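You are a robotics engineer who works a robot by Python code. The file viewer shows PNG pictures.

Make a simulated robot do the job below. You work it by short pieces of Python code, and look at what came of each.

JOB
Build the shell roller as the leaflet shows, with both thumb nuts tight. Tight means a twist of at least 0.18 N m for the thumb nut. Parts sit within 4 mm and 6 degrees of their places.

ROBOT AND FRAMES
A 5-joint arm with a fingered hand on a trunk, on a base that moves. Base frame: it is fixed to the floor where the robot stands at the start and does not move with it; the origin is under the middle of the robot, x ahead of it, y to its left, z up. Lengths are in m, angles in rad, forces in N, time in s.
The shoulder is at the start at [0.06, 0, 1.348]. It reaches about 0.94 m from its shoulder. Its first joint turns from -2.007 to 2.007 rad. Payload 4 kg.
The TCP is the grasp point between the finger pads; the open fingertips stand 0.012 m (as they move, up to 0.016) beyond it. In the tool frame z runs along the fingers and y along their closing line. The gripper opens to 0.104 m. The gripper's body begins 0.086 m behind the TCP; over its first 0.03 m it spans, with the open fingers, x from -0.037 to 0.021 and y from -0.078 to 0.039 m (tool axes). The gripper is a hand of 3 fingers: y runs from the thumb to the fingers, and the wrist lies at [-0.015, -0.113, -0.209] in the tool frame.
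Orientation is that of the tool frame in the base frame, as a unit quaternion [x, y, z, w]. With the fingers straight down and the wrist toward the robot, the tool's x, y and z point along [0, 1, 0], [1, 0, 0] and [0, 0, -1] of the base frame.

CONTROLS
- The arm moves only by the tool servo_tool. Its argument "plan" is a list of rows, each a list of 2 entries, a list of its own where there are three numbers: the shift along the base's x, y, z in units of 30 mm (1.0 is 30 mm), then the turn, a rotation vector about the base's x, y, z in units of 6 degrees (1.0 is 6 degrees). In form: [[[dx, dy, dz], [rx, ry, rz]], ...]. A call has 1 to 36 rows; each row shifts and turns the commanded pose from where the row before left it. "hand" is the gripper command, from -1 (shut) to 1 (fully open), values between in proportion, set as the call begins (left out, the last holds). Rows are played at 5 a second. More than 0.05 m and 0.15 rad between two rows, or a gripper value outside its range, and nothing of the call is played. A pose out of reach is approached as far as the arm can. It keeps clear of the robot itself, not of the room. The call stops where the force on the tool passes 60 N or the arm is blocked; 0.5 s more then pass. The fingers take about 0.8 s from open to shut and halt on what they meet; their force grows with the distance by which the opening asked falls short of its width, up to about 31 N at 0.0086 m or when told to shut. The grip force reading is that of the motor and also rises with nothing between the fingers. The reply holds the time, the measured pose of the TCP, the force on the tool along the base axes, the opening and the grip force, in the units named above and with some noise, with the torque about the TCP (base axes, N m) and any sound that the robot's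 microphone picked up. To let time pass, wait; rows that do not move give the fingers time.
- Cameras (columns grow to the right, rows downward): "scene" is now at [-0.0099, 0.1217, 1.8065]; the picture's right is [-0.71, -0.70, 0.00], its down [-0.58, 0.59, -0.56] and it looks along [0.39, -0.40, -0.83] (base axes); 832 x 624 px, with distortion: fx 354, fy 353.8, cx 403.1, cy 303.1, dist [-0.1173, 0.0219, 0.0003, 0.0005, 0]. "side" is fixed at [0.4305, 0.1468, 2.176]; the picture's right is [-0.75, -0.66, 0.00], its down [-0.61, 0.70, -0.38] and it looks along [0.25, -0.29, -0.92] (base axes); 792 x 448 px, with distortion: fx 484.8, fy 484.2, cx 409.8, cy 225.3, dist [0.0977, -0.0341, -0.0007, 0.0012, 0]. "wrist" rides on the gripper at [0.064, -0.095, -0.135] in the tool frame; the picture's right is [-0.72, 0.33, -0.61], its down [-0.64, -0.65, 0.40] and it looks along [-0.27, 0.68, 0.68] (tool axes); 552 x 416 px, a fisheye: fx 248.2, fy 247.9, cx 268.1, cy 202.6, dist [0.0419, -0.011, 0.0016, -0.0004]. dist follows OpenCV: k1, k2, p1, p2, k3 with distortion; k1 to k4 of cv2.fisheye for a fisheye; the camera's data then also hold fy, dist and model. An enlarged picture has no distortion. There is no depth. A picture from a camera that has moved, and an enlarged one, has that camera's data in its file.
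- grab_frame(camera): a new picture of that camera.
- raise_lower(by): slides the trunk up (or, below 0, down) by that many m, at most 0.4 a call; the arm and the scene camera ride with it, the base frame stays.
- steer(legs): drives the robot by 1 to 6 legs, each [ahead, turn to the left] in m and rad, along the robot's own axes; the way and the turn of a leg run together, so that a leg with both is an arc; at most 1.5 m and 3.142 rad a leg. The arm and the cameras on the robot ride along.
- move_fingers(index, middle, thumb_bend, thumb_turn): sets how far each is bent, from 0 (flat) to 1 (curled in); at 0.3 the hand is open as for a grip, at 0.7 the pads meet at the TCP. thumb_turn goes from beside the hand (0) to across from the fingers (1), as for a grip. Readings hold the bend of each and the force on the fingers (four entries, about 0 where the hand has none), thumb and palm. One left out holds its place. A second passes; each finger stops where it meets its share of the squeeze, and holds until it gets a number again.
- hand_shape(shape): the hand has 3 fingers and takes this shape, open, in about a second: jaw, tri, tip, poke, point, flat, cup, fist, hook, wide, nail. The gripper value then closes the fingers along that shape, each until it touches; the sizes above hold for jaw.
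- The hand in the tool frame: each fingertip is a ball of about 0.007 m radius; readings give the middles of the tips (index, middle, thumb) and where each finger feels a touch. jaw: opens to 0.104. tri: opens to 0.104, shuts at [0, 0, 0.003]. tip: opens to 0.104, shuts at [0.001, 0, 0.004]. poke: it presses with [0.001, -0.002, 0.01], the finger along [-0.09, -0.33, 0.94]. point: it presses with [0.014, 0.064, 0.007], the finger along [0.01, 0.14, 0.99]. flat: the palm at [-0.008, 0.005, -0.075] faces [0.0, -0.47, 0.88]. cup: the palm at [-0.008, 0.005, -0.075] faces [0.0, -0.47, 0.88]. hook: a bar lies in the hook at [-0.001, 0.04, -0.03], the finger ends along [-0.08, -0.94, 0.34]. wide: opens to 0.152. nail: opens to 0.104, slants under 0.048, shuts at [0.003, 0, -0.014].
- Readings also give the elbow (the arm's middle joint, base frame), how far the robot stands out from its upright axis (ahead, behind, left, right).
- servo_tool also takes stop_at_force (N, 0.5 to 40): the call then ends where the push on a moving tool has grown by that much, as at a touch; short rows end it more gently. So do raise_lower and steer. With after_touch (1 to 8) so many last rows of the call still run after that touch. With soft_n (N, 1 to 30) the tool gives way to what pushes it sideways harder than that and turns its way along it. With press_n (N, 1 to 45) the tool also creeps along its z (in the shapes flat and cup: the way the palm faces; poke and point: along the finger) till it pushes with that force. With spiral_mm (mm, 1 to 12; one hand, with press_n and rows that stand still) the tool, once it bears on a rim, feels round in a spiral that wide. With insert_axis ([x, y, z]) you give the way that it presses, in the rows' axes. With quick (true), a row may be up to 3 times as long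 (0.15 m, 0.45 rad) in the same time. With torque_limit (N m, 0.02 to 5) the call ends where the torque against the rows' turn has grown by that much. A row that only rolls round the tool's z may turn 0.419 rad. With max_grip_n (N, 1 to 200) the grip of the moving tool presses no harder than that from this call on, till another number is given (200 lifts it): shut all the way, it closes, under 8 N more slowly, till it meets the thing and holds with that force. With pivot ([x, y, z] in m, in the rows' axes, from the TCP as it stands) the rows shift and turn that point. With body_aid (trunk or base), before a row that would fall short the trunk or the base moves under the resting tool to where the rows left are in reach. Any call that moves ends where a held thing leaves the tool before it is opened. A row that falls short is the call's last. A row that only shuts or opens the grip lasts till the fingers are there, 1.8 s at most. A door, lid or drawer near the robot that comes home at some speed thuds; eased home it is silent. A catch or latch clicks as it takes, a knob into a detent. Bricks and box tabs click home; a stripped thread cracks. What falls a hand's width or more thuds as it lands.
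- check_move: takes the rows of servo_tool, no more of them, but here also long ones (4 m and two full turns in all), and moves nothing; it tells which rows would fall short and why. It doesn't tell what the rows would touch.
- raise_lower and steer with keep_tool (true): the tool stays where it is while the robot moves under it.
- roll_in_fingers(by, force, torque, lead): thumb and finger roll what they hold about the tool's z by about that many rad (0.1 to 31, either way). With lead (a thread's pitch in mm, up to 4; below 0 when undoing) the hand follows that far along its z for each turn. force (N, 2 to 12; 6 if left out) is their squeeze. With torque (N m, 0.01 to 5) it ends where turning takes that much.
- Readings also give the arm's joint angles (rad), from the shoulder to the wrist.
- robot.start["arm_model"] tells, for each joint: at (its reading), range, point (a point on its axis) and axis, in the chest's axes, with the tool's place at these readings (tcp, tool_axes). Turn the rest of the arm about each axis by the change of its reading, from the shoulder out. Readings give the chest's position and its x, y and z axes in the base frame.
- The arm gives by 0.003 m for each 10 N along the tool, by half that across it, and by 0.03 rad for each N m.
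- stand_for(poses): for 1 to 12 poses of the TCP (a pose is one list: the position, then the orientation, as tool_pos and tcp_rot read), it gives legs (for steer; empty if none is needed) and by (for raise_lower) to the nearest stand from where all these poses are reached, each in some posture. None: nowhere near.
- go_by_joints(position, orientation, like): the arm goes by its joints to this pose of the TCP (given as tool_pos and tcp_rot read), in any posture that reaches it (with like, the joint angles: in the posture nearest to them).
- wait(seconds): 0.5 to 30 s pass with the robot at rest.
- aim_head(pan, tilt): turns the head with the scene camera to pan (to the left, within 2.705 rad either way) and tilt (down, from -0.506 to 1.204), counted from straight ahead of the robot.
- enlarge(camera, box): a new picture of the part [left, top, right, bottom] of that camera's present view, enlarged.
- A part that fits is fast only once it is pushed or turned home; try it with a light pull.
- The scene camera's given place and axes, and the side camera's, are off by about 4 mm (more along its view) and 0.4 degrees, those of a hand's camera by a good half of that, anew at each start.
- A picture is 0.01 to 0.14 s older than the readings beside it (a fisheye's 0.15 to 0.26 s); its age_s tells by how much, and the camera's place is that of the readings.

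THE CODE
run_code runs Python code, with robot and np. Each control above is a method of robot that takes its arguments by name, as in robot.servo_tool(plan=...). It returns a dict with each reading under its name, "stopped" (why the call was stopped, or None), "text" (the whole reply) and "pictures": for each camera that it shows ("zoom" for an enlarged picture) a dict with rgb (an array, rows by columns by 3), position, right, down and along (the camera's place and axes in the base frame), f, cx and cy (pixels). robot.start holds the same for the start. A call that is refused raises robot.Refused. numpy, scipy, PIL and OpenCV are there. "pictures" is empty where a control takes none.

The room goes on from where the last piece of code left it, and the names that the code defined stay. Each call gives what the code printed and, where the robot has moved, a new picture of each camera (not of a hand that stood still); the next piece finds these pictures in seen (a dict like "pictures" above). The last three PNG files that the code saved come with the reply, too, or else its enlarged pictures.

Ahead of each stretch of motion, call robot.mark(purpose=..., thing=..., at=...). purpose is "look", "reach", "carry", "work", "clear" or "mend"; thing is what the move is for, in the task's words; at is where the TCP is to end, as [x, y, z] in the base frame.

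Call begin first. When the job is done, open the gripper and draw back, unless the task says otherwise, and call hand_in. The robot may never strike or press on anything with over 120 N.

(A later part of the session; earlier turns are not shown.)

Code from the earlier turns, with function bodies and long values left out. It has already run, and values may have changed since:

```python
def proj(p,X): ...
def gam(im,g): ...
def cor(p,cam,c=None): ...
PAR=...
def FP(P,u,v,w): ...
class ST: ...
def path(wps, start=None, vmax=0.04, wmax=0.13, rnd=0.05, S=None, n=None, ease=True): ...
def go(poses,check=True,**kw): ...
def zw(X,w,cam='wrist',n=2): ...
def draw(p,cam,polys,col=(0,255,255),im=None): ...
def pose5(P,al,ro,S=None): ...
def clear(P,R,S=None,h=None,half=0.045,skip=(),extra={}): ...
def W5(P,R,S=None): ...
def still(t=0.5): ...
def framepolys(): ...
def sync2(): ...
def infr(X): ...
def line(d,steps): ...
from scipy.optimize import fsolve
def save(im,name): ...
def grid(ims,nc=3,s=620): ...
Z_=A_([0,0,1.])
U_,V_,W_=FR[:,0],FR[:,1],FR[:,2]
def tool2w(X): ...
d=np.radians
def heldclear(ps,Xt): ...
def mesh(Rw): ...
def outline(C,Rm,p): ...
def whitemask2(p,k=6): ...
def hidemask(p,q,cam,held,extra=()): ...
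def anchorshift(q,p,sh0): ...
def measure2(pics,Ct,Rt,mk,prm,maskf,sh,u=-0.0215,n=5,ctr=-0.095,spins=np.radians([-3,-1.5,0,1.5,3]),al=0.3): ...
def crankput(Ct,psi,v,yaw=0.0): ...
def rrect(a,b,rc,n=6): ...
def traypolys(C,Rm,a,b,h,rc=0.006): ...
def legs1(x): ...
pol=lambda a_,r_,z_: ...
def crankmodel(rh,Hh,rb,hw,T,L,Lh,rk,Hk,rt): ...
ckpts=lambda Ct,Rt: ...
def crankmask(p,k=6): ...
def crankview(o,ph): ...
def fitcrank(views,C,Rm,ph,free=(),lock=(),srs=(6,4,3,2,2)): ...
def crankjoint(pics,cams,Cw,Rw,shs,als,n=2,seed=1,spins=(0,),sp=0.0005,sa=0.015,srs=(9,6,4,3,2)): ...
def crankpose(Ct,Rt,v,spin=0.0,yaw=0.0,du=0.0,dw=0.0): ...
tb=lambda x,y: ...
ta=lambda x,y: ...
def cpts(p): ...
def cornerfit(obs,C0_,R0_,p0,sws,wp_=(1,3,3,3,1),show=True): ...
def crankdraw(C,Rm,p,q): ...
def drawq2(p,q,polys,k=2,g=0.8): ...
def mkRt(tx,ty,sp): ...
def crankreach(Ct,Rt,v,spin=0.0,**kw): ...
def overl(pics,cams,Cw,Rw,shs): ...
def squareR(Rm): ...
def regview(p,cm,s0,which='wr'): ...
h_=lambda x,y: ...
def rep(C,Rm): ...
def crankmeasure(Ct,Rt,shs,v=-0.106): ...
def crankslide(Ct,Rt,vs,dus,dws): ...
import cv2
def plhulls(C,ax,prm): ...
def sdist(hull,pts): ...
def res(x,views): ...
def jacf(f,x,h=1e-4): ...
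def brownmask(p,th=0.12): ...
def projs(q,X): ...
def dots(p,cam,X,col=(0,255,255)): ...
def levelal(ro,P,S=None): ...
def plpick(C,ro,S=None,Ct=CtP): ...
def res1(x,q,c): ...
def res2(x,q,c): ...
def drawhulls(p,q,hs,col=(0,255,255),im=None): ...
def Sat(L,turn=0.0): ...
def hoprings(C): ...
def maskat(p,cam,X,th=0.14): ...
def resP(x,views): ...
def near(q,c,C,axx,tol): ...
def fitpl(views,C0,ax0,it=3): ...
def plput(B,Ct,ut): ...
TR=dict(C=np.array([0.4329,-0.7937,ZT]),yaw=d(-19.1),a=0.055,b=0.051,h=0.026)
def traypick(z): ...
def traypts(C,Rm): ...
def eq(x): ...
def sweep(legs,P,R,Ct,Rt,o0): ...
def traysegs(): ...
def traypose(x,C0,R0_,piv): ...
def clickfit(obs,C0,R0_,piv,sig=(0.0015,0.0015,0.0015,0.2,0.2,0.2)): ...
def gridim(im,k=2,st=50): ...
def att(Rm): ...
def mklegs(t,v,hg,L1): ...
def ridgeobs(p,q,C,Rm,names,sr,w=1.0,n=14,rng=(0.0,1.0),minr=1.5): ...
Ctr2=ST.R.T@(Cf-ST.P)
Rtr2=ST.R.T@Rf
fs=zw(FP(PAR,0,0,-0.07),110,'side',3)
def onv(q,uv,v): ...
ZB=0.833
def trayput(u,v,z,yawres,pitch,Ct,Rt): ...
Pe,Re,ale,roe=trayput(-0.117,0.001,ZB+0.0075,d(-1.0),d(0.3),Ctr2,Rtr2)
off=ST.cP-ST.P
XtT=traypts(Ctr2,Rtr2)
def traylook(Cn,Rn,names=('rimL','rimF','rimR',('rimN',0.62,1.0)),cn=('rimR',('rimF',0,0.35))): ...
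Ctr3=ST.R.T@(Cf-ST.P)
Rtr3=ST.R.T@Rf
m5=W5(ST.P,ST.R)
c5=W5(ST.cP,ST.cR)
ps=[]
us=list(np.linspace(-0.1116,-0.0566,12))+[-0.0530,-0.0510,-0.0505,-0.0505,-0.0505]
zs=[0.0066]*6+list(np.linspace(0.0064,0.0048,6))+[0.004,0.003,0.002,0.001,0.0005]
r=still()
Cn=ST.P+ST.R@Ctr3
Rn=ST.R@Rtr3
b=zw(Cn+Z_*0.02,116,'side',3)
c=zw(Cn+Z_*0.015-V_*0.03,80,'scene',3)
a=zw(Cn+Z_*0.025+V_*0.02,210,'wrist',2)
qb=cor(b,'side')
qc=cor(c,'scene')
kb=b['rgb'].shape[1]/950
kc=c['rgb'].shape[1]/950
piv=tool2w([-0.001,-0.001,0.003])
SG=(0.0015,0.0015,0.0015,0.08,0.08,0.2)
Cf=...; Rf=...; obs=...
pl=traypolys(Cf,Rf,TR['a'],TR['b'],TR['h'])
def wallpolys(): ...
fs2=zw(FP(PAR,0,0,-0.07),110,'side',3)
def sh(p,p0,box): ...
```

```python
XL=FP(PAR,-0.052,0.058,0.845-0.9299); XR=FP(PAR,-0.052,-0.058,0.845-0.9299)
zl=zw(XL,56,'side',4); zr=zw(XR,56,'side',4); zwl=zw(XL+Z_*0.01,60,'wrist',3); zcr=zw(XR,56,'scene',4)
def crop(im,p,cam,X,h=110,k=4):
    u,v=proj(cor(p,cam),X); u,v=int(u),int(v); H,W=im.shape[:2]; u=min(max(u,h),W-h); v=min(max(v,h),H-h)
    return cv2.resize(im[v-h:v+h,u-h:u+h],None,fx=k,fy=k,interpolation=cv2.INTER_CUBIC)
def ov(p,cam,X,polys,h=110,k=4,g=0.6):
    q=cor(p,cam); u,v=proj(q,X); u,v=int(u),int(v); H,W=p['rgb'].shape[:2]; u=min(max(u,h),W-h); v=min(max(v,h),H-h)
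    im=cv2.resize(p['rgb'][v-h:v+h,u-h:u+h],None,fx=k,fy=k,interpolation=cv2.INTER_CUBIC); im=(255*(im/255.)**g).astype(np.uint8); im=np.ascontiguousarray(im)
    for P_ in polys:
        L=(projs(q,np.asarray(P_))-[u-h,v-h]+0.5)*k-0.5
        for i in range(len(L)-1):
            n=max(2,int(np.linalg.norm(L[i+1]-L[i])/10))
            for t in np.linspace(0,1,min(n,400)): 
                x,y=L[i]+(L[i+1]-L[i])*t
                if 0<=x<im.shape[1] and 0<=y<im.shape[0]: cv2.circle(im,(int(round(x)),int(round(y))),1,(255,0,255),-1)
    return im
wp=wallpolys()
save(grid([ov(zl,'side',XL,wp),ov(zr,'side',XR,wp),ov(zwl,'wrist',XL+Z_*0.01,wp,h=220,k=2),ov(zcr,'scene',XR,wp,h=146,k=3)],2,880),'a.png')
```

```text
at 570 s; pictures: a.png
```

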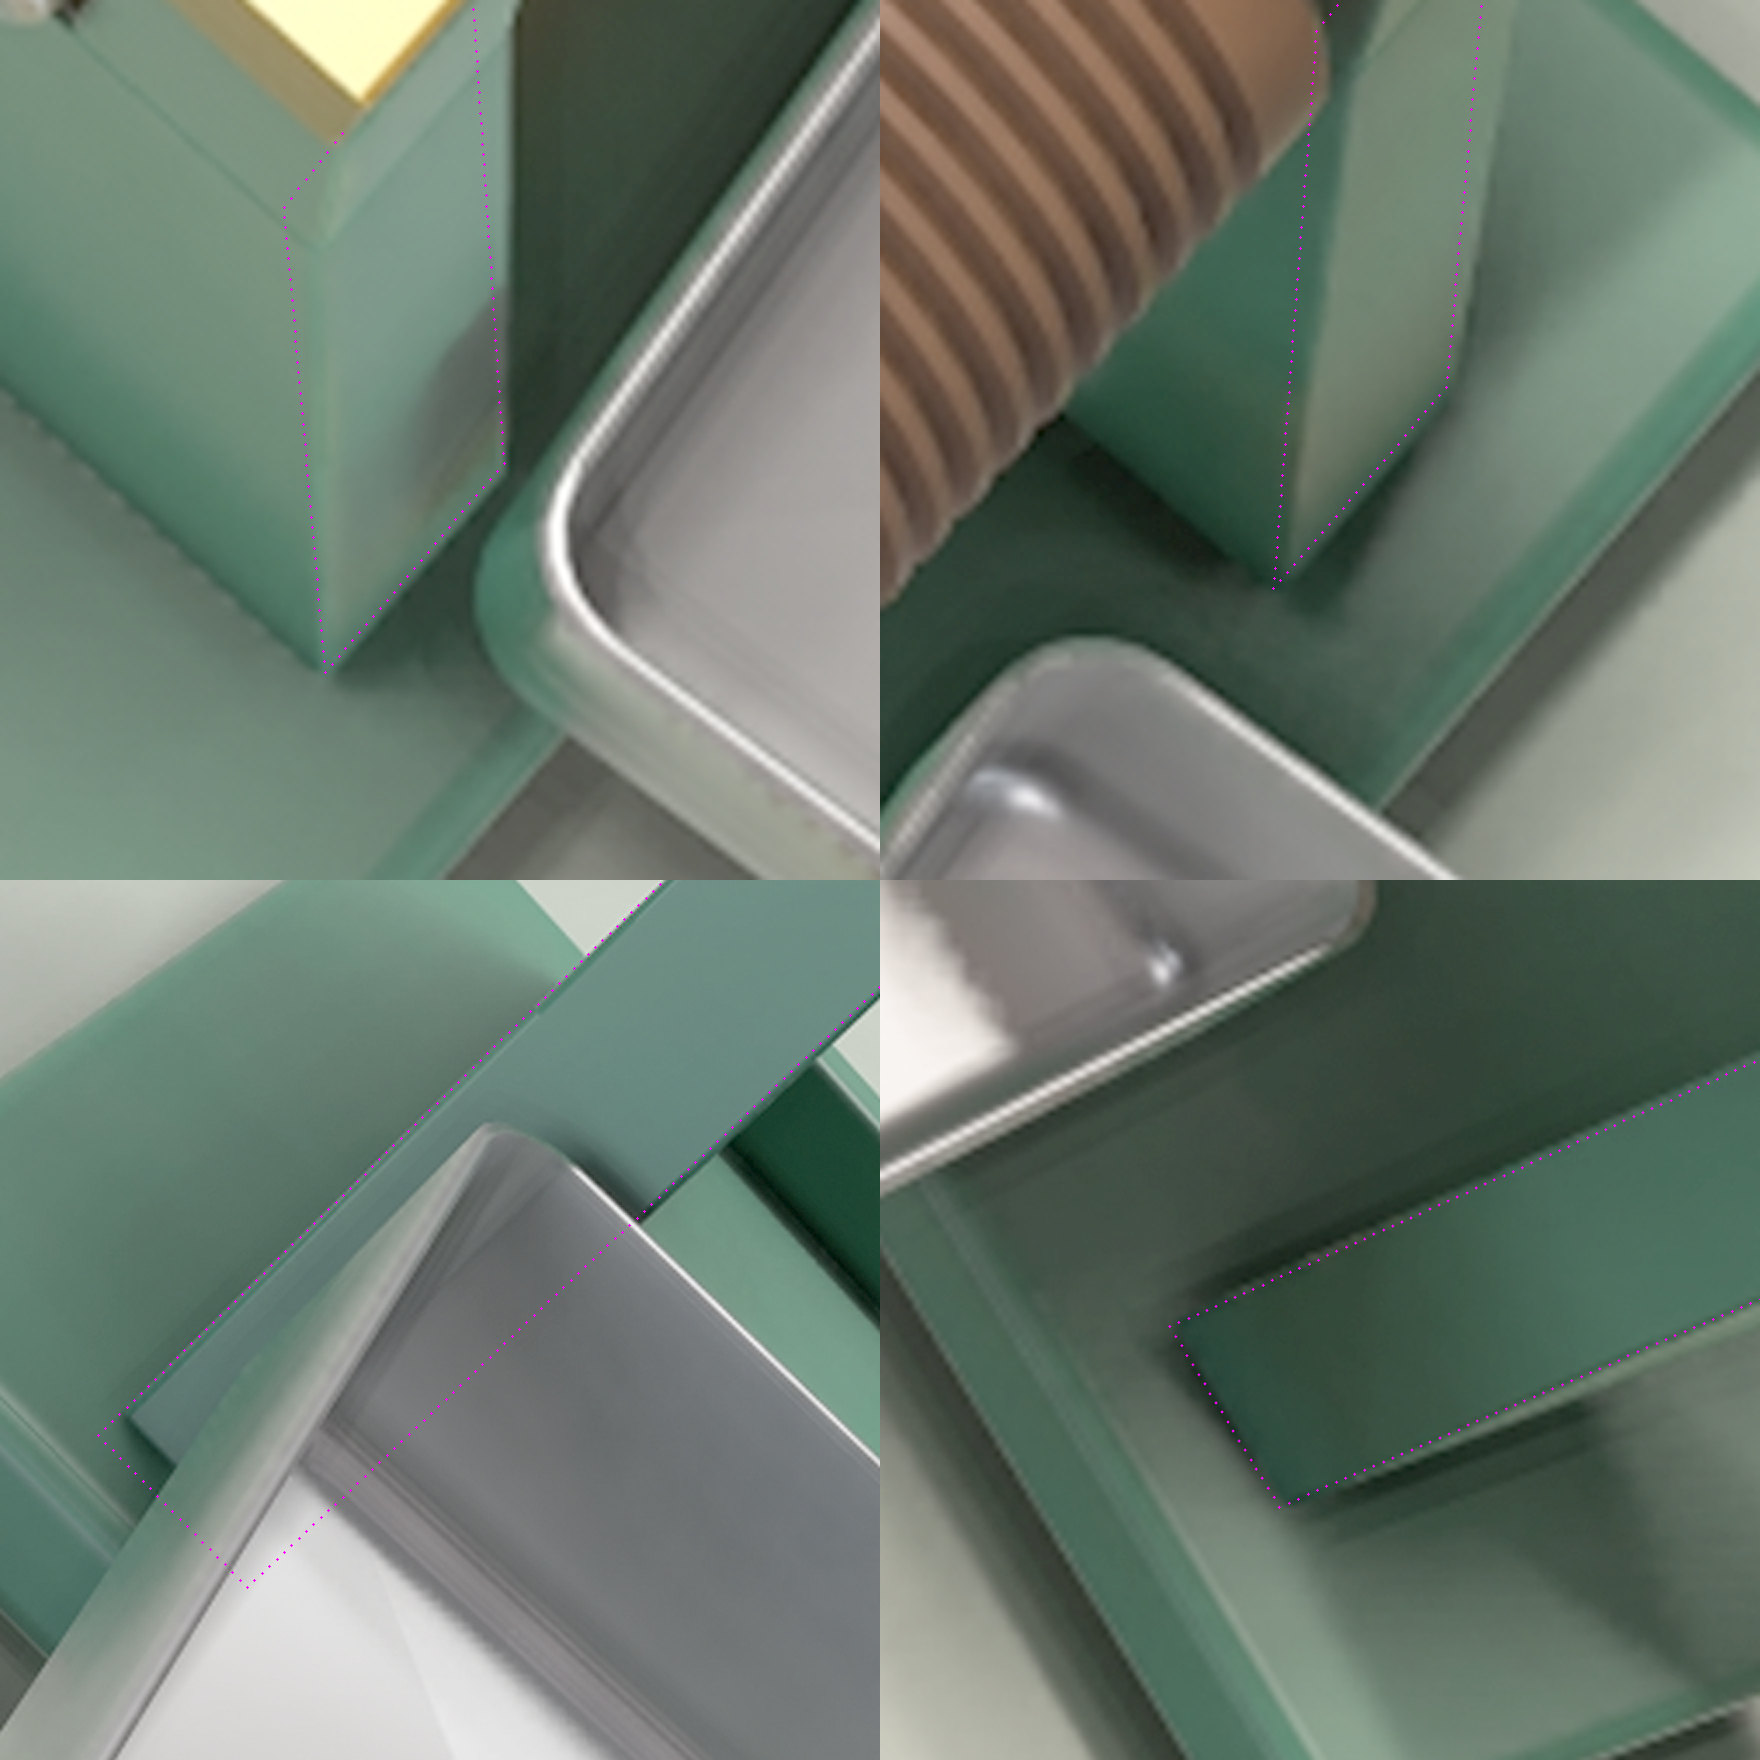

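```python
sync2(); print(ST.cP-ST.P, ST.r['fingertips'])
Ctr4=ST.R.T@(Cf-ST.P); Rtr4=ST.R.T@Rf
Pe,Re,ale,roe=trayput(-0.1135,-0.0003,ZB+0.0065,d(0.3),d(0.6),Ctr4,Rtr4); print(infr(Pe),np.degrees([ale,roe]),att(Re@Rtr4),infr(ST.P))
m5=W5(ST.P,ST.R); c5=W5(ST.cP,ST.cR); ps=[]
dP=Pe-ST.P; du_=dP@U_
for fu,fr in ((0.45,0.05),(0.8,0.3),(1.0,0.62),(1.0,0.9),(1.0,1.0),(1.0,1.0)):
    X=ST.cP+U_*du_*fu+(dP-U_*du_)*fr; ps.append((X,pose5(X,c5[1]+(ale-m5[1])*fr,c5[2]+(roe-m5[2])*fr)))
for p,R in ps:
    C_=p-(ST.cP-ST.P)+R@Ctr4; Rm=R@Rtr4; print([np.round(infr(C_+Rm@np.array([0.055,s_*0.0513,0]))+[0,0,0.9299],4) for s_ in (1,-1)])
robot.mark(purpose='mend',thing='steel tray',at=[float(x) for x in Pe])
r=go(ps); r=still()
Cn=ST.P+ST.R@Ctr4; Rn=ST.R@Rtr4; print(infr(Cn),att(Rn),r['fingertips'])
SG=(0.0012,0.0012,0.0012,0.06,0.06,0.06)
import io,contextlib
def traylook(Cn,Rn,names=('rimL','rimF','rimR',('rimN',0.62,1.0)),cn=('rimR',('rimF',0,0.35))):
    b=zw(Cn+Z_*0.02+U_*0.01,116,'side',3); c=zw(Cn+Z_*0.015+U_*0.02-V_*0.03,80,'scene',3)
    qb=cor(b,'side'); qc=cor(c,'scene'); piv=tool2w([-0.001,-0.001,0.003]); Cf,Rf=Cn,Rn
    with contextlib.redirect_stdout(io.StringIO()):
        for sr in (9,4,2.5):
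            obs=ridgeobs(b,qb,Cf,Rf,names,sr,0.6,n=8,minr=6)+ridgeobs(c,qc,Cf,Rf,cn,sr+1,0.3,n=6,minr=6)
            Cf,Rf=clickfit(obs,Cn,Rn,piv,sig=SG)
    print(att(Rf),infr(Cf),len(obs))
    for s_ in (1,-1): print('  corner',[np.round(infr(Cf+Rf@np.array([0.055,s_*0.0513,z]))+[0,0,0.9299],4) for z in (0,0.026)])
    pl=traypolys(Cf,Rf,TR['a'],TR['b'],TR['h'])
    zwl=zw(XL+Z_*0.008-V_*0.005,70,'wrist',3); zcr=zw(XR+V_*0.005,56,'scene',3)
    save(grid([gam(zwl['rgb'],0.7),draw(b,'side',pl),gam(zcr['rgb'],0.7),draw(c,'scene',pl)],2,900),'a.png')
    return Cf,Rf
Cf,Rf=traylook(Cn,Rn)
```

```text
[ 0.0006  0.0006 -0.0007] [[0.0058, 0.0031, 0.0037], [-0.0103, 0.0036, 0.0038], [-0.0006, -0.0082, 0.002]]
[-0.1656  0.0003 -0.0703] [129.2278   3.2093] pitch 0.6 roll 2.2 yaw -1.8 [-0.1586  0.005  -0.0687]
[array([-0.0595,  0.0633,  0.8404]), array([-0.05  , -0.0388,  0.8444])]
[array([-0.0607,  0.0602,  0.8409]), array([-0.0536, -0.0421,  0.8428])]
[array([-0.0606,  0.0562,  0.8415]), array([-0.0564, -0.0463,  0.8406])]
[array([-0.0593,  0.0526,  0.842 ]), array([-0.0577, -0.0499,  0.8387])]
[array([-0.0588,  0.0513,  0.8421]), array([-0.0582, -0.0512,  0.838 ])]
[array([-0.0588,  0.0513,  0.8421]), array([-0.0582, -0.0512,  0.838 ])]
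t 571.7 stop None P [ 0.2983 -0.1753  0.8587] dP mm [-0.8 -0.3 -0.2] dR deg [-0.26 -0.09  0.24] F [0.0, -0.8, -0.4] T [0.03, 0.06, -0.01] w 0.0003 gf 30.1 ff [19.2, 9.3, 0.0, 0.1, 28.5, 0.0]
{'touch': [[0.0058, -0.0001, 0.0026], [-0.0123, -0.0008, 0.0019], [0.0012, -0.0044, 0.0027]], "joints allow a turn about the tool's z of": [0.0, 0.0], 'stops so far': 1}
[-0.1136  0.0002 -0.0916] pitch 0.7 roll 2.0 yaw -1.5 [[0.0058, 0.0031, 0.0037], [-0.0126, 0.0034, 0.0027], [0.001, -0.0083, 0.0017]]
pitch 2.0 roll -0.0 yaw -5.4 [-0.1132 -0.0054 -0.0903] 21
  corner [array([-0.0554,  0.0426,  0.8415]), array([-0.0563,  0.0427,  0.8675])]
  corner [array([-0.0613, -0.0598,  0.8416]), array([-0.0622, -0.0598,  0.8675])]
at 572 s; pictures: scene, wrist, side, a.png
```

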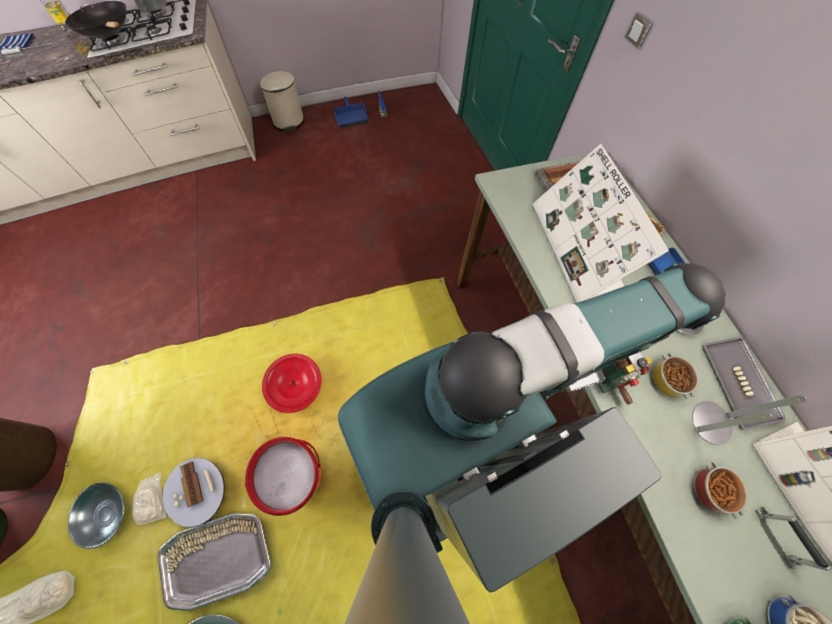

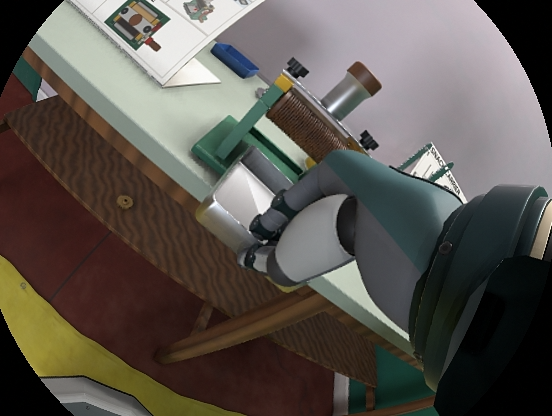

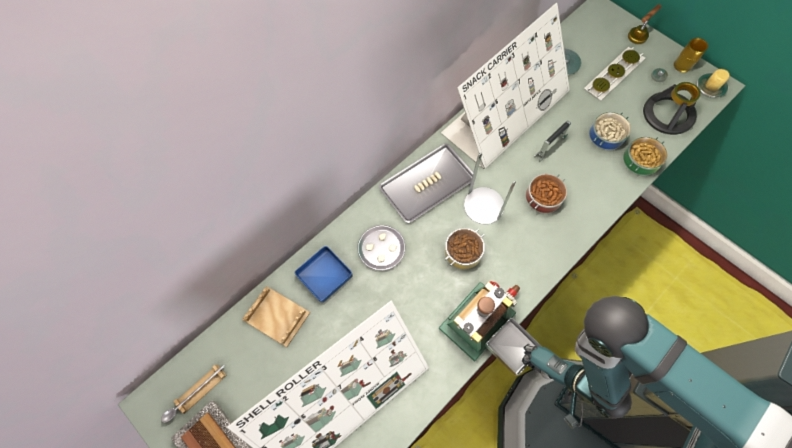

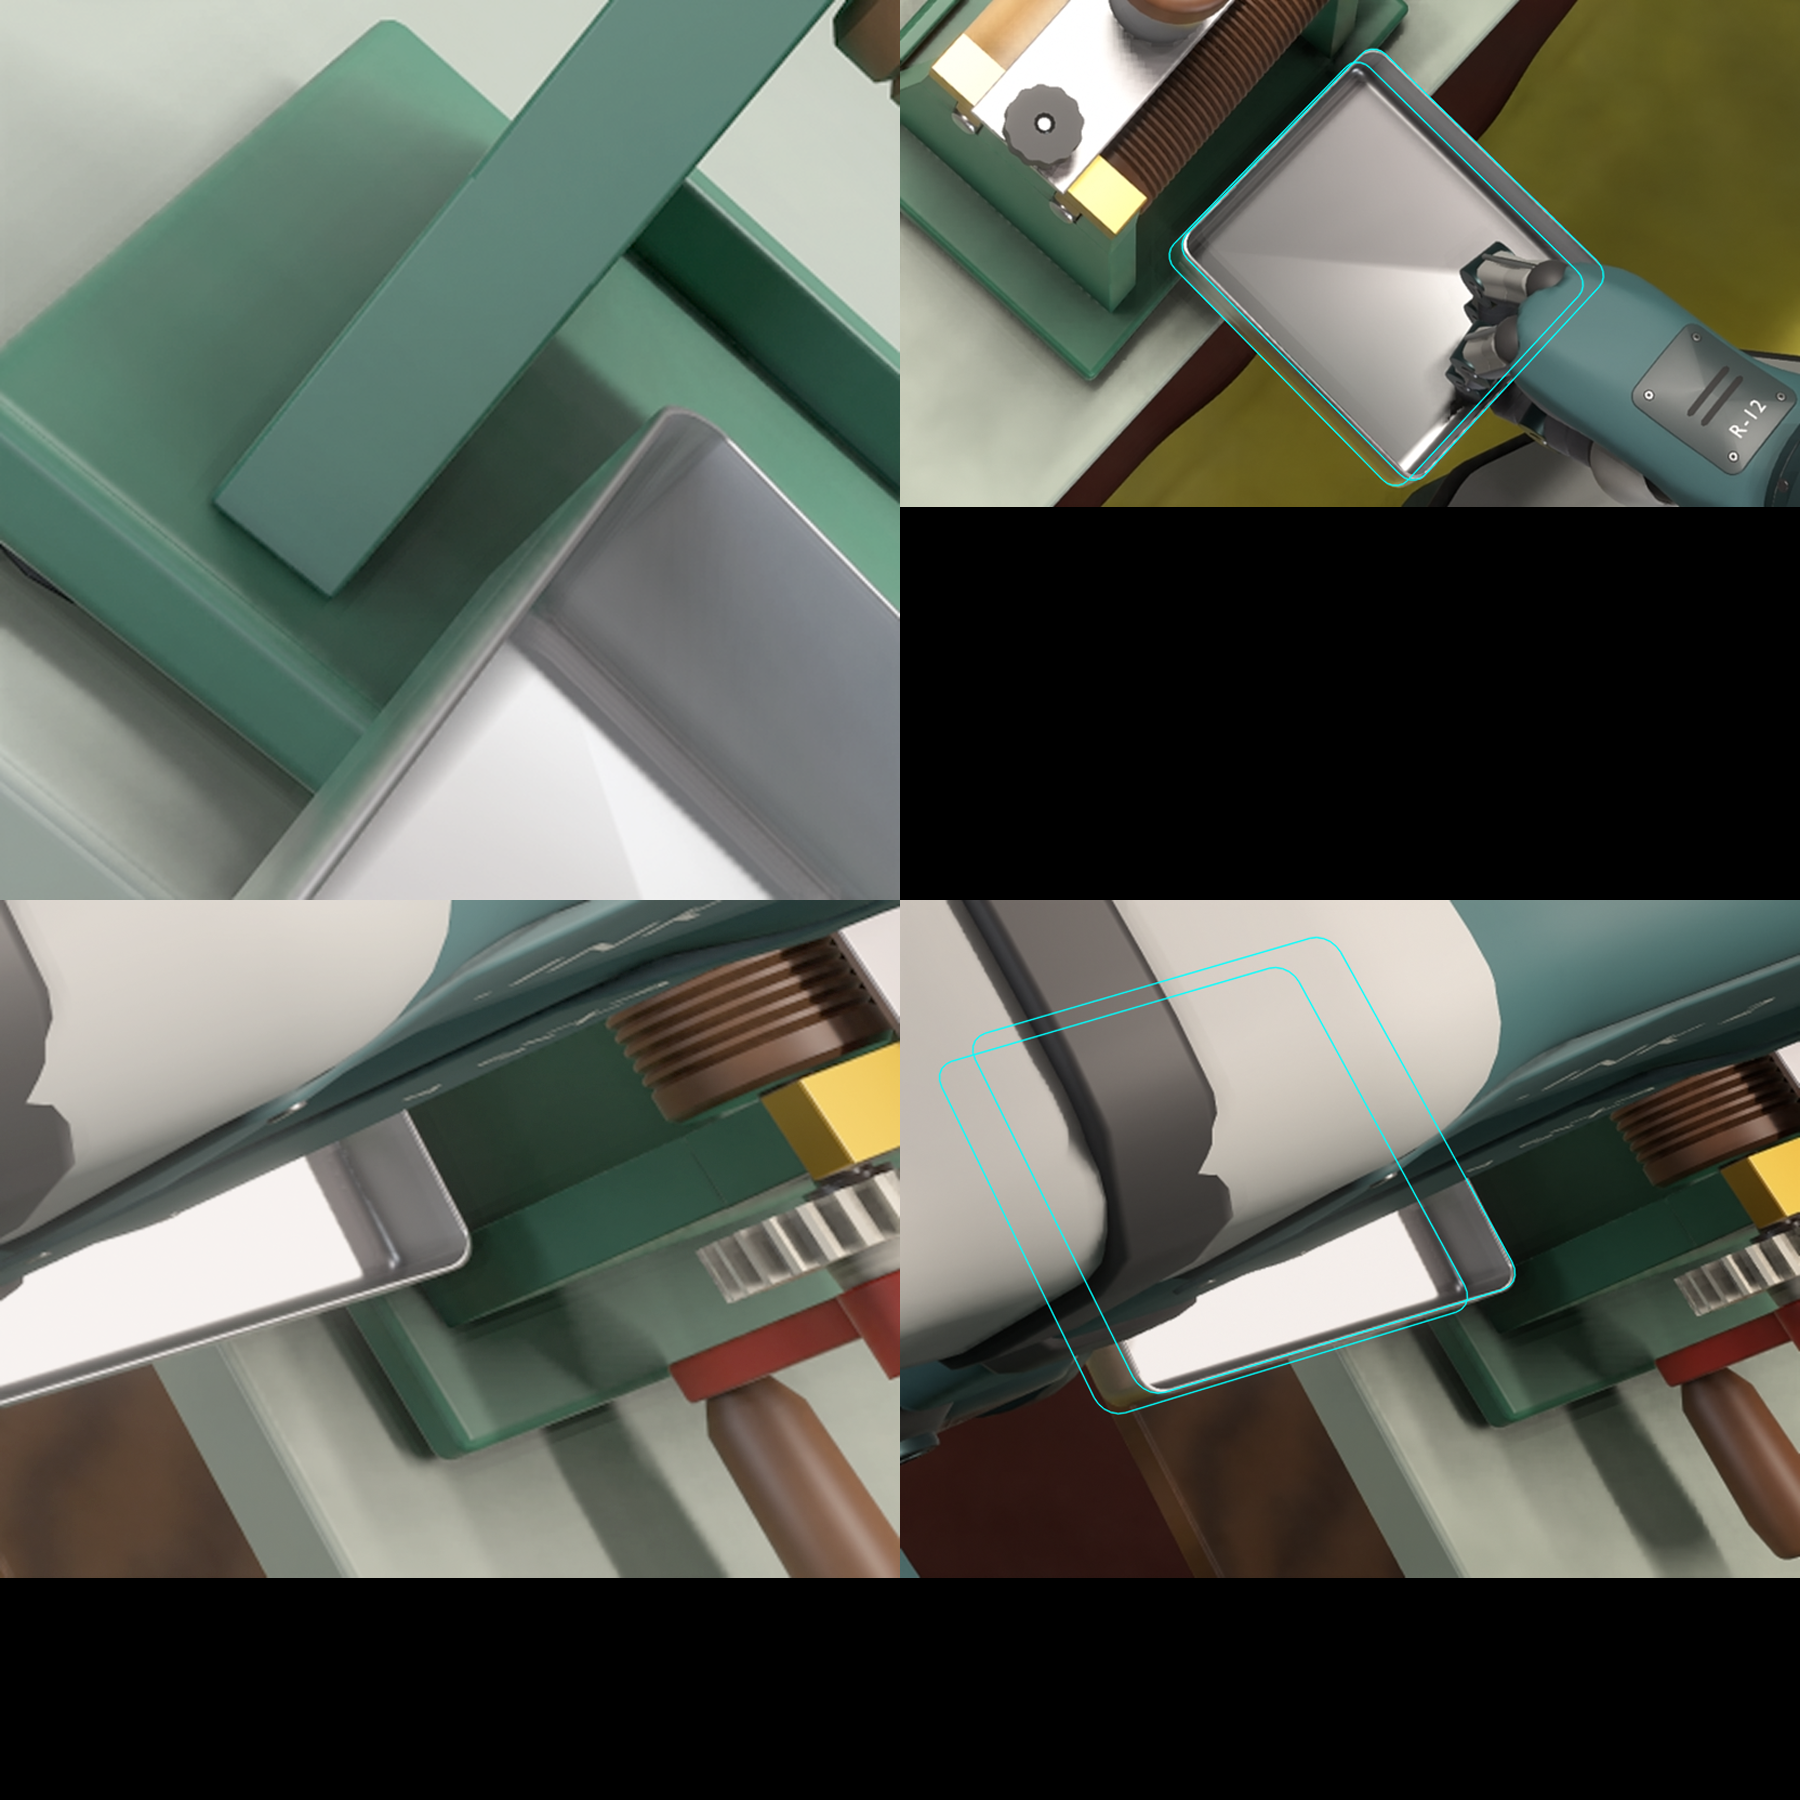

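```python
r=still(1.0)
C1,R1=Cf,Rf
Cf,Rf=traylook(C1,R1)
print(r['fingertips'],r['finger forces'])
```

```text
pitch 2.6 roll 2.0 yaw -4.9 [-0.1129 -0.0038 -0.0892] 40
  corner [array([-0.0556,  0.0447,  0.8449]), array([-0.0568,  0.0438,  0.8709])]
  corner [array([-0.0604, -0.0577,  0.8414]), array([-0.0616, -0.0586,  0.8673])]
[[0.0058, 0.0031, 0.0037], [-0.0085, 0.0037, 0.003], [0.001, -0.0083, 0.0017]] [18.5, 10.1, 0.0, 0.0, 28.7, 0.1]
at 573 s; pictures: scene, wrist, side, a.png
```

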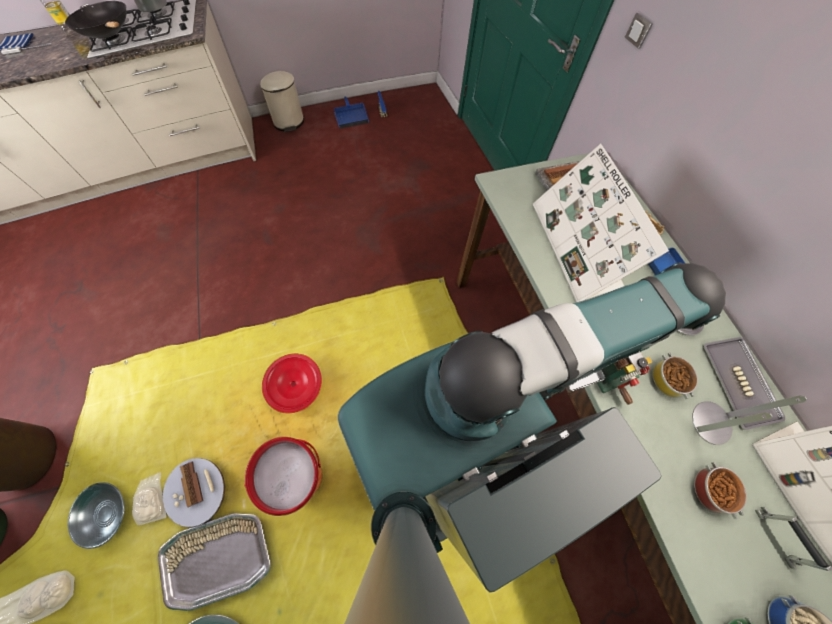

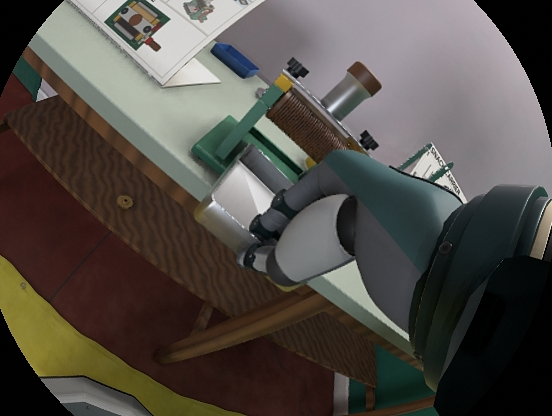

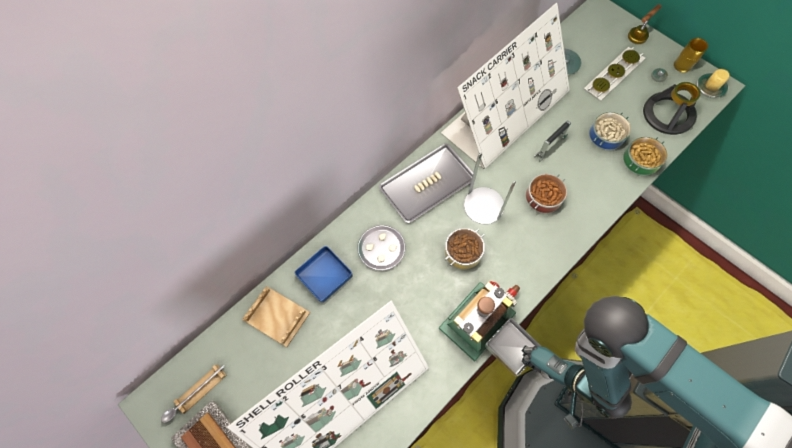

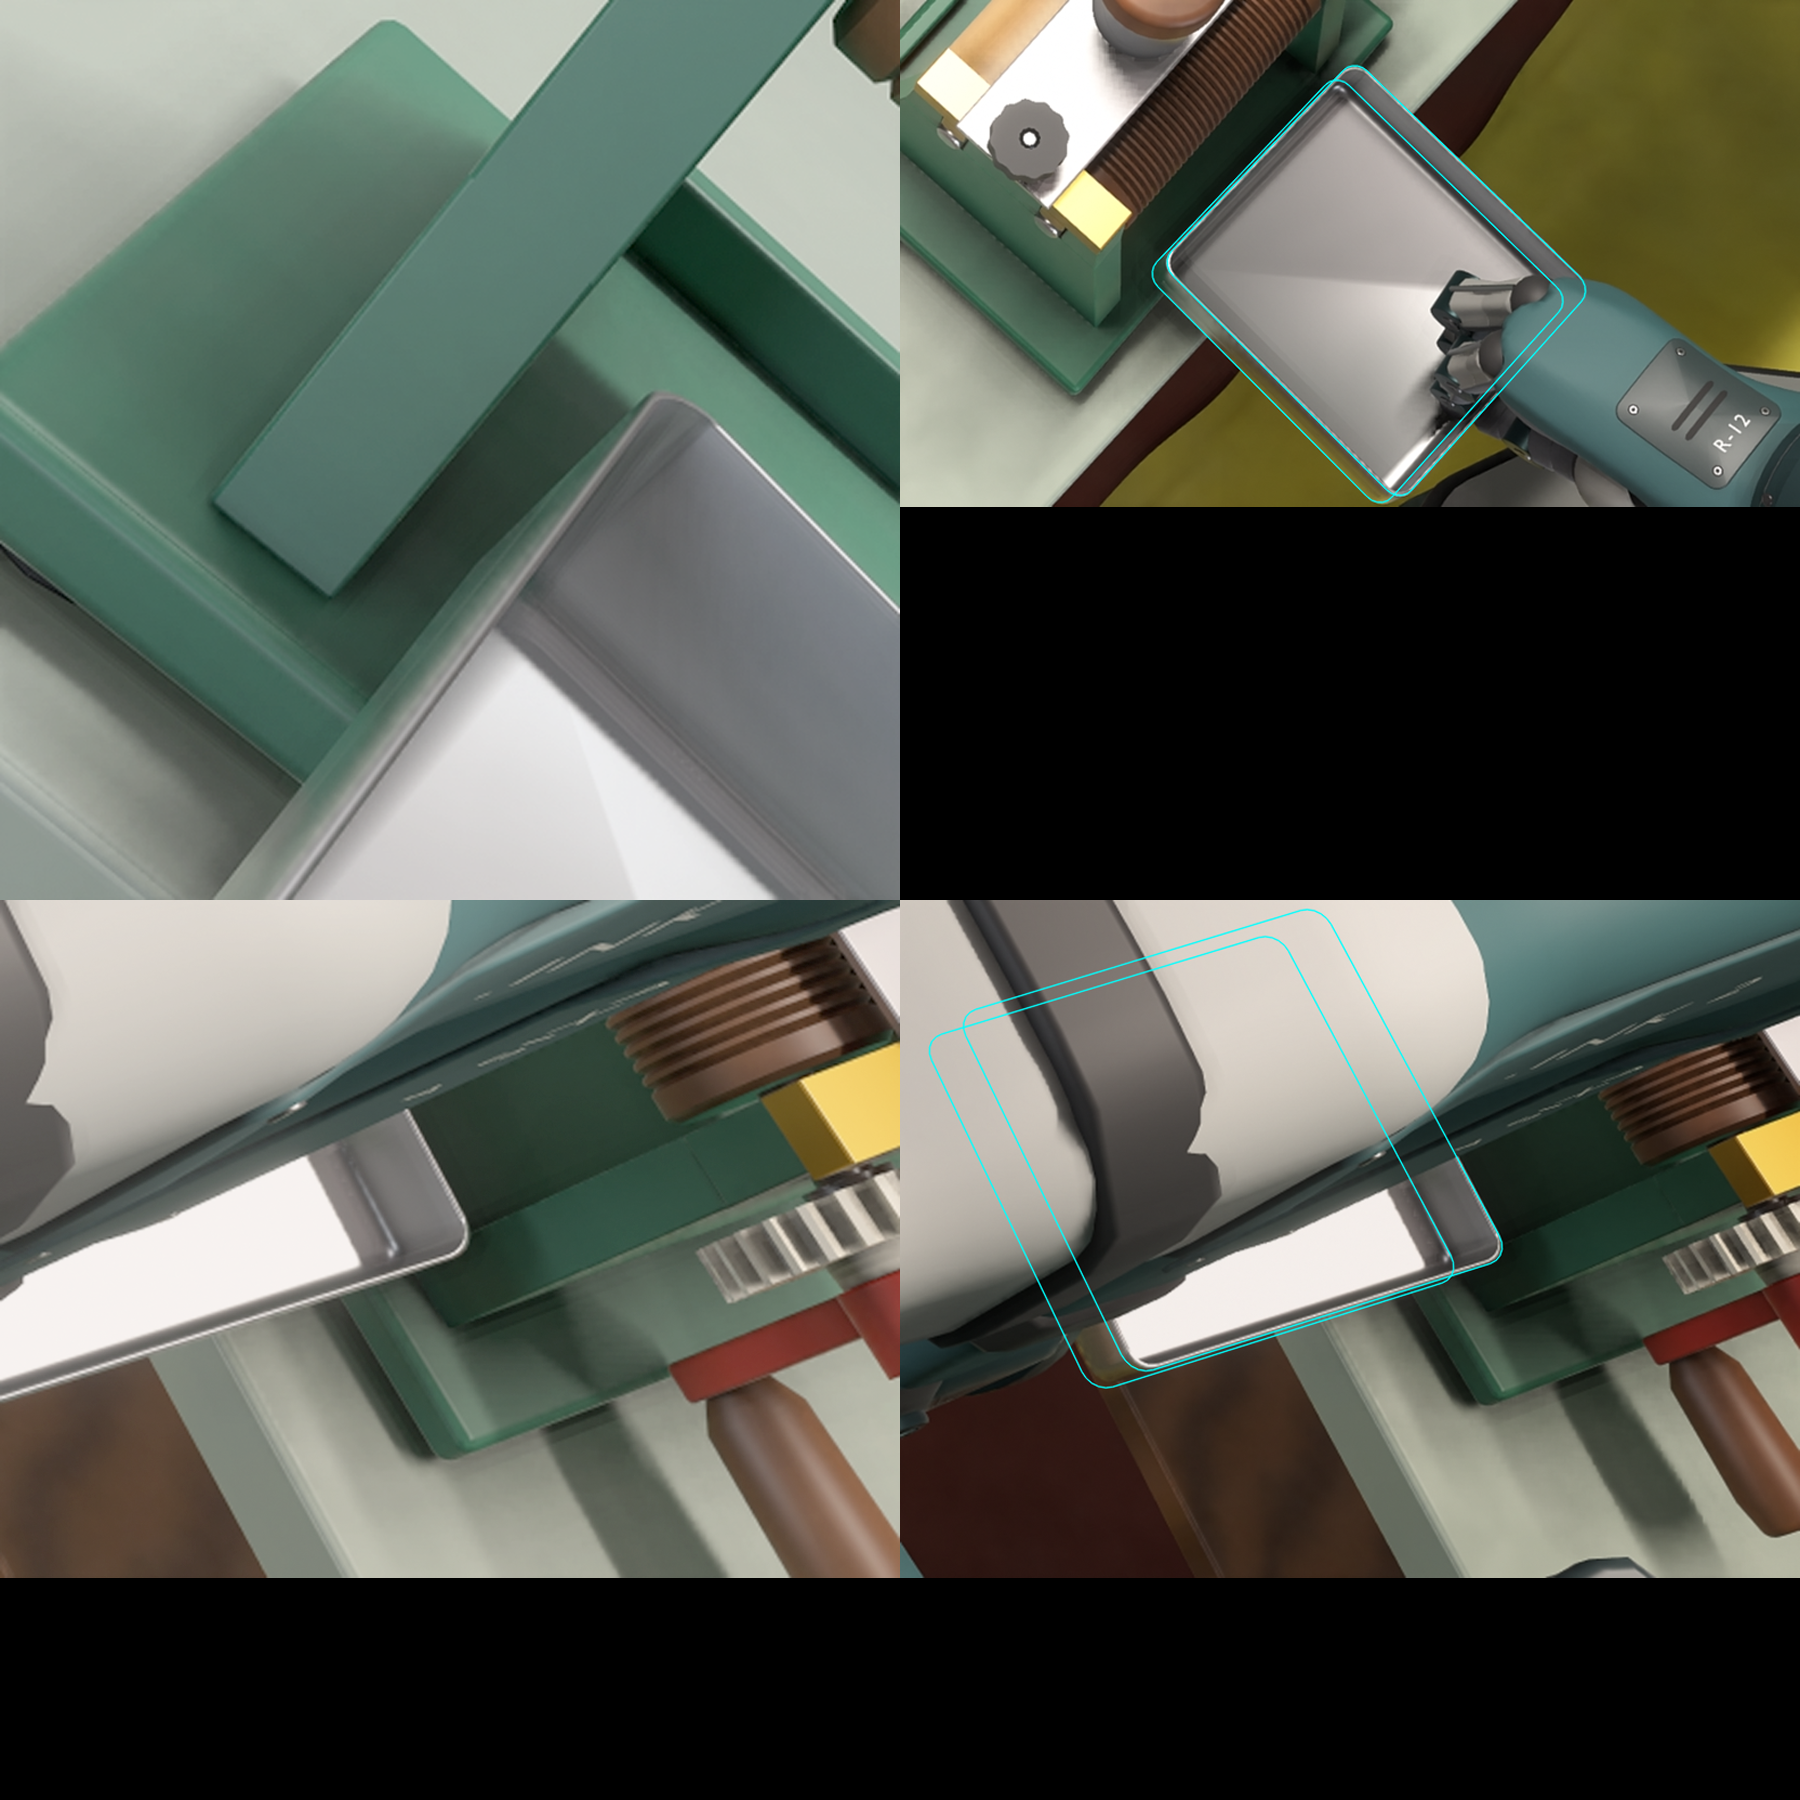

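```python
def quickfit(Cn,Rn):
    b=zw(Cn+Z_*0.02+U_*0.01,116,'side',1); qb=cor(b,'side'); piv=tool2w([-0.001,-0.001,0.003]); Cf,Rf=Cn,Rn
    with contextlib.redirect_stdout(io.StringIO()):
        for sr in (12,6,3):
            obs=ridgeobs(b,qb,Cf,Rf,['rimL','rimF','rimR',('rimN',0.62,1.0)],sr,0.6,n=8,minr=6)
            Cf,Rf=clickfit(obs,Cn,Rn,piv,sig=(0.001,0.001,0.0003,0.01,0.01,0.06))
    return Cf,Rf,len(obs)
for i in range(7):
    r=still(0.5); C_,R_,n_=quickfit(Cf,Rf)
    print(round(r['time'],1) if 'time' in r else '',att(R_),'far v',round(infr(C_+R_@np.array([0.055,0,0.013]))[1],4),n_,r['fingertips'],r['finger forces'][:2],r['bend'])
```

```text
pitch 2.6 roll 2.1 yaw -6.6 far v -0.0101 30 [[0.0058, 0.0031, 0.0037], [-0.0069, 0.0029, 0.0028], [0.0012, -0.0078, 0.0022]] [18.7, 11.0] [0.71, 0.71, 0.69, 1.0]
 pitch 2.6 roll 2.1 yaw -9.2 far v -0.0156 30 [[0.0058, 0.0031, 0.0037], [-0.0101, 0.0031, 0.0033], [0.0012, -0.0078, 0.0022]] [18.6, 9.7] [0.71, 0.71, 0.69, 1.0]
 pitch 2.6 roll 2.0 yaw -9.0 far v -0.015 30 [[0.0058, 0.0031, 0.0037], [-0.0097, 0.0031, 0.0037], [0.0012, -0.0078, 0.0022]] [18.1, 10.8] [0.71, 0.71, 0.69, 1.0]
 pitch 2.6 roll 2.2 yaw -10.7 far v -0.0182 29 [[0.0058, 0.0031, 0.0037], [-0.01, 0.0023, 0.0031], [0.0012, -0.0078, 0.0022]] [18.5, 10.8] [0.71, 0.72, 0.69, 1.0]
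 pitch 2.5 roll 2.5 yaw -7.3 far v -0.0119 30 [[0.0057, 0.0043, 0.0032], [-0.0119, 0.004, 0.0023], [0.001, -0.0083, 0.0015]] [19.3, 6.1] [0.71, 0.71, 0.69, 1.0]
 pitch 2.3 roll 3.5 yaw -3.7 far v -0.0049 30 [[0.0066, 0.0026, 0.0028], [-0.0104, 0.0044, 0.0036], [0.001, -0.0083, 0.0015]] [18.5, 7.4] [0.71, 0.71, 0.69, 1.0]
 pitch 2.5 roll 2.7 yaw -5.5 far v -0.0078 31 [[0.0066, 0.0026, 0.0028], [-0.009, 0.0032, 0.0026], [0.0007, -0.0088, 0.0032]] [17.7, 11.0] [0.71, 0.71, 0.69, 1.0]
at 577 s; pictures: scene, wrist, side, 1889_zoom.png, 1892_zoom.png, 1895_zoom.png
```

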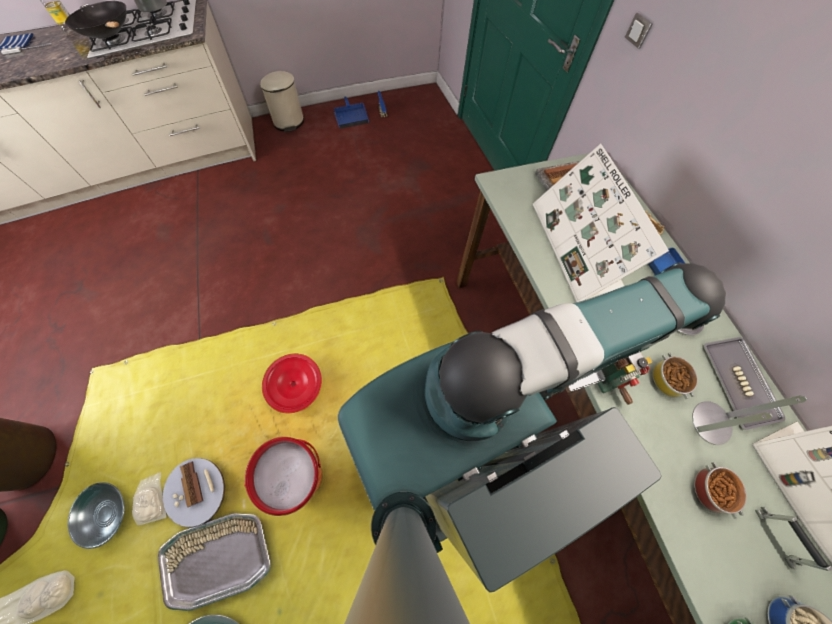

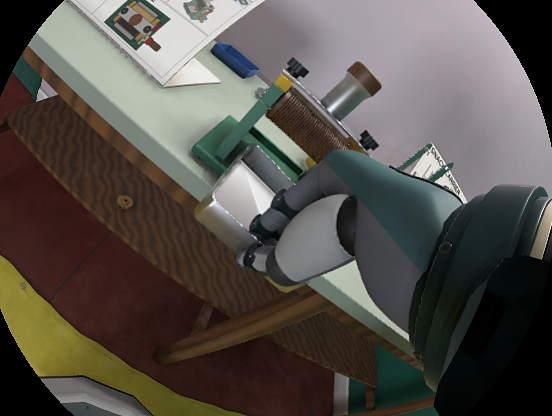

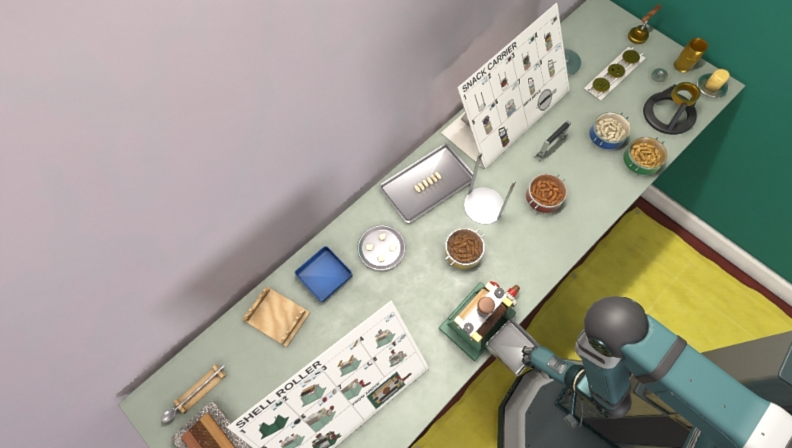

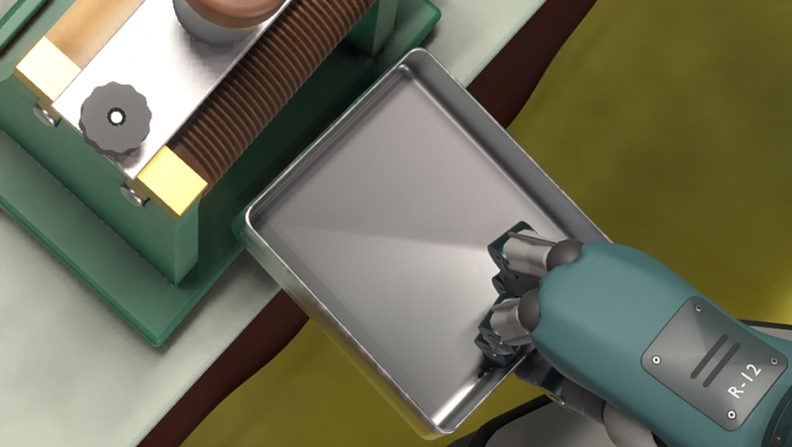

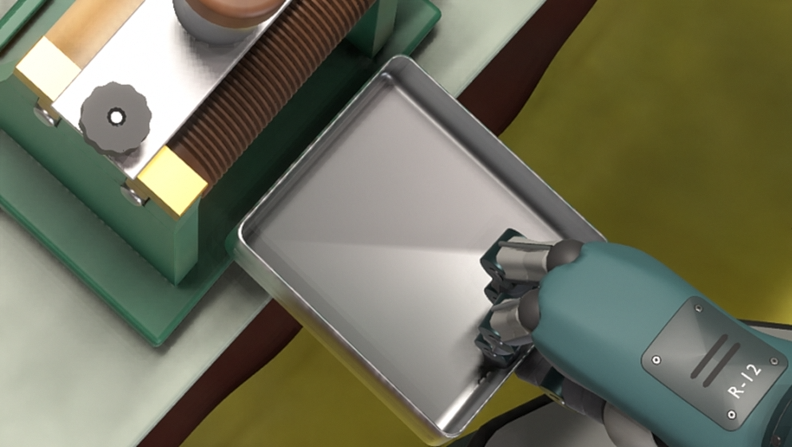

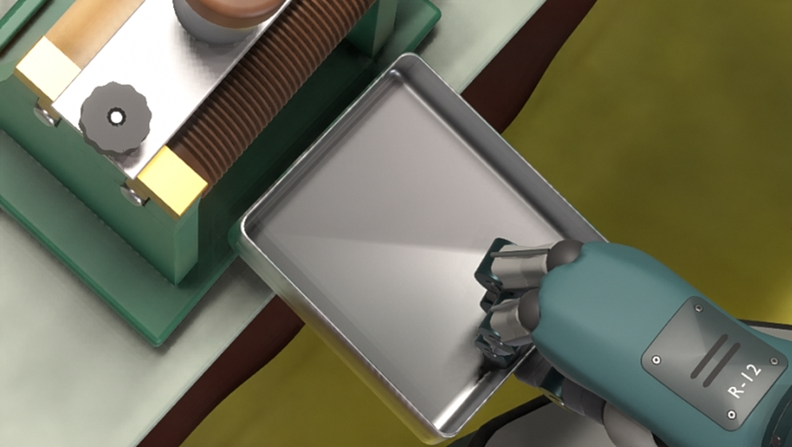

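```python
Cq,Rq,_=quickfit(Cf,Rf)
def corners(C,Rm): return [np.round(infr(C+Rm@np.array([0.055,s_*0.0513,0.0]))+[0,0,0.9299],4) for s_ in (1,-1)]
def uc(C,Rm): return infr(C+Rm@np.array([0.055,0,0.0]))[0]
print(att(Rq),corners(Cq,Rq),uc(Cq,Rq),'tcp',infr(ST.P),'cmd',infr(ST.cP))
uT0=infr(ST.P)[0]; uc0=uc(Cq,Rq); need=-0.0532-uc0; print('need',need)
robot.mark(purpose='carry',thing='steel tray',at=[float(x) for x in FP(PAR,-0.104,0.001,0.853-0.9299)])
ps=line(None,[U_*need*0.6+V_*0.0005,U_*need*0.4+V_*0.0012,np.zeros(3)])
r=go(ps)
Cq,Rq,n_=quickfit(Cq+U_*need,Rq); print(att(Rq),corners(Cq,Rq),uc(Cq,Rq),n_,'tcp',infr(ST.P))
zwl=zw(XL+Z_*0.008-V_*0.005,70,'wrist',1); zcr=zw(XR+V_*0.005,56,'scene',1); b=zw(Cq+Z_*0.02+U_*0.01,116,'side',1)
save(grid([gam(zwl['rgb'],0.7),draw(b,'side',traypolys(Cq,Rq,TR['a'],TR['b'],TR['h'])),gam(zcr['rgb'],0.7)],3,660),'a.png')
```

```text
pitch 2.5 roll 2.7 yaw -5.5 [array([-0.0556,  0.0439,  0.8453]), array([-0.0614, -0.0584,  0.8405])] -0.05846362740621645 tcp [-0.1657  0.0006 -0.0715] cmd [-0.165   0.0009 -0.071 ]
need 0.005263627406216449
t 577.8 stop None P [ 0.3037 -0.174   0.8581] dP mm [-0.7 -0.5 -0.8] dR deg [-0.12  0.06  0.16] F [0.4, -0.6, -1.1] T [-0.04, 0.07, -0.02] w 0.0003 gf 30.8 ff [18.1, 8.2, 0.1, 0.1, 26.4, 0.1]
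{'touch': [[0.0063, -0.0004, 0.0033], [-0.0076, -0.0013, 0.0021], [0.0015, -0.0039, 0.0029]], "joints allow a turn about the tool's z of": [0.0, 0.0], 'stops so far': 1}
pitch 2.2 roll 3.3 yaw -4.9 [array([-0.0502,  0.0472,  0.8453]), array([-0.055 , -0.0551,  0.8394])] -0.05259948703449776 31 tcp [-0.1604  0.0021 -0.0718]
at 578 s; pictures: scene, wrist, side, a.png
```

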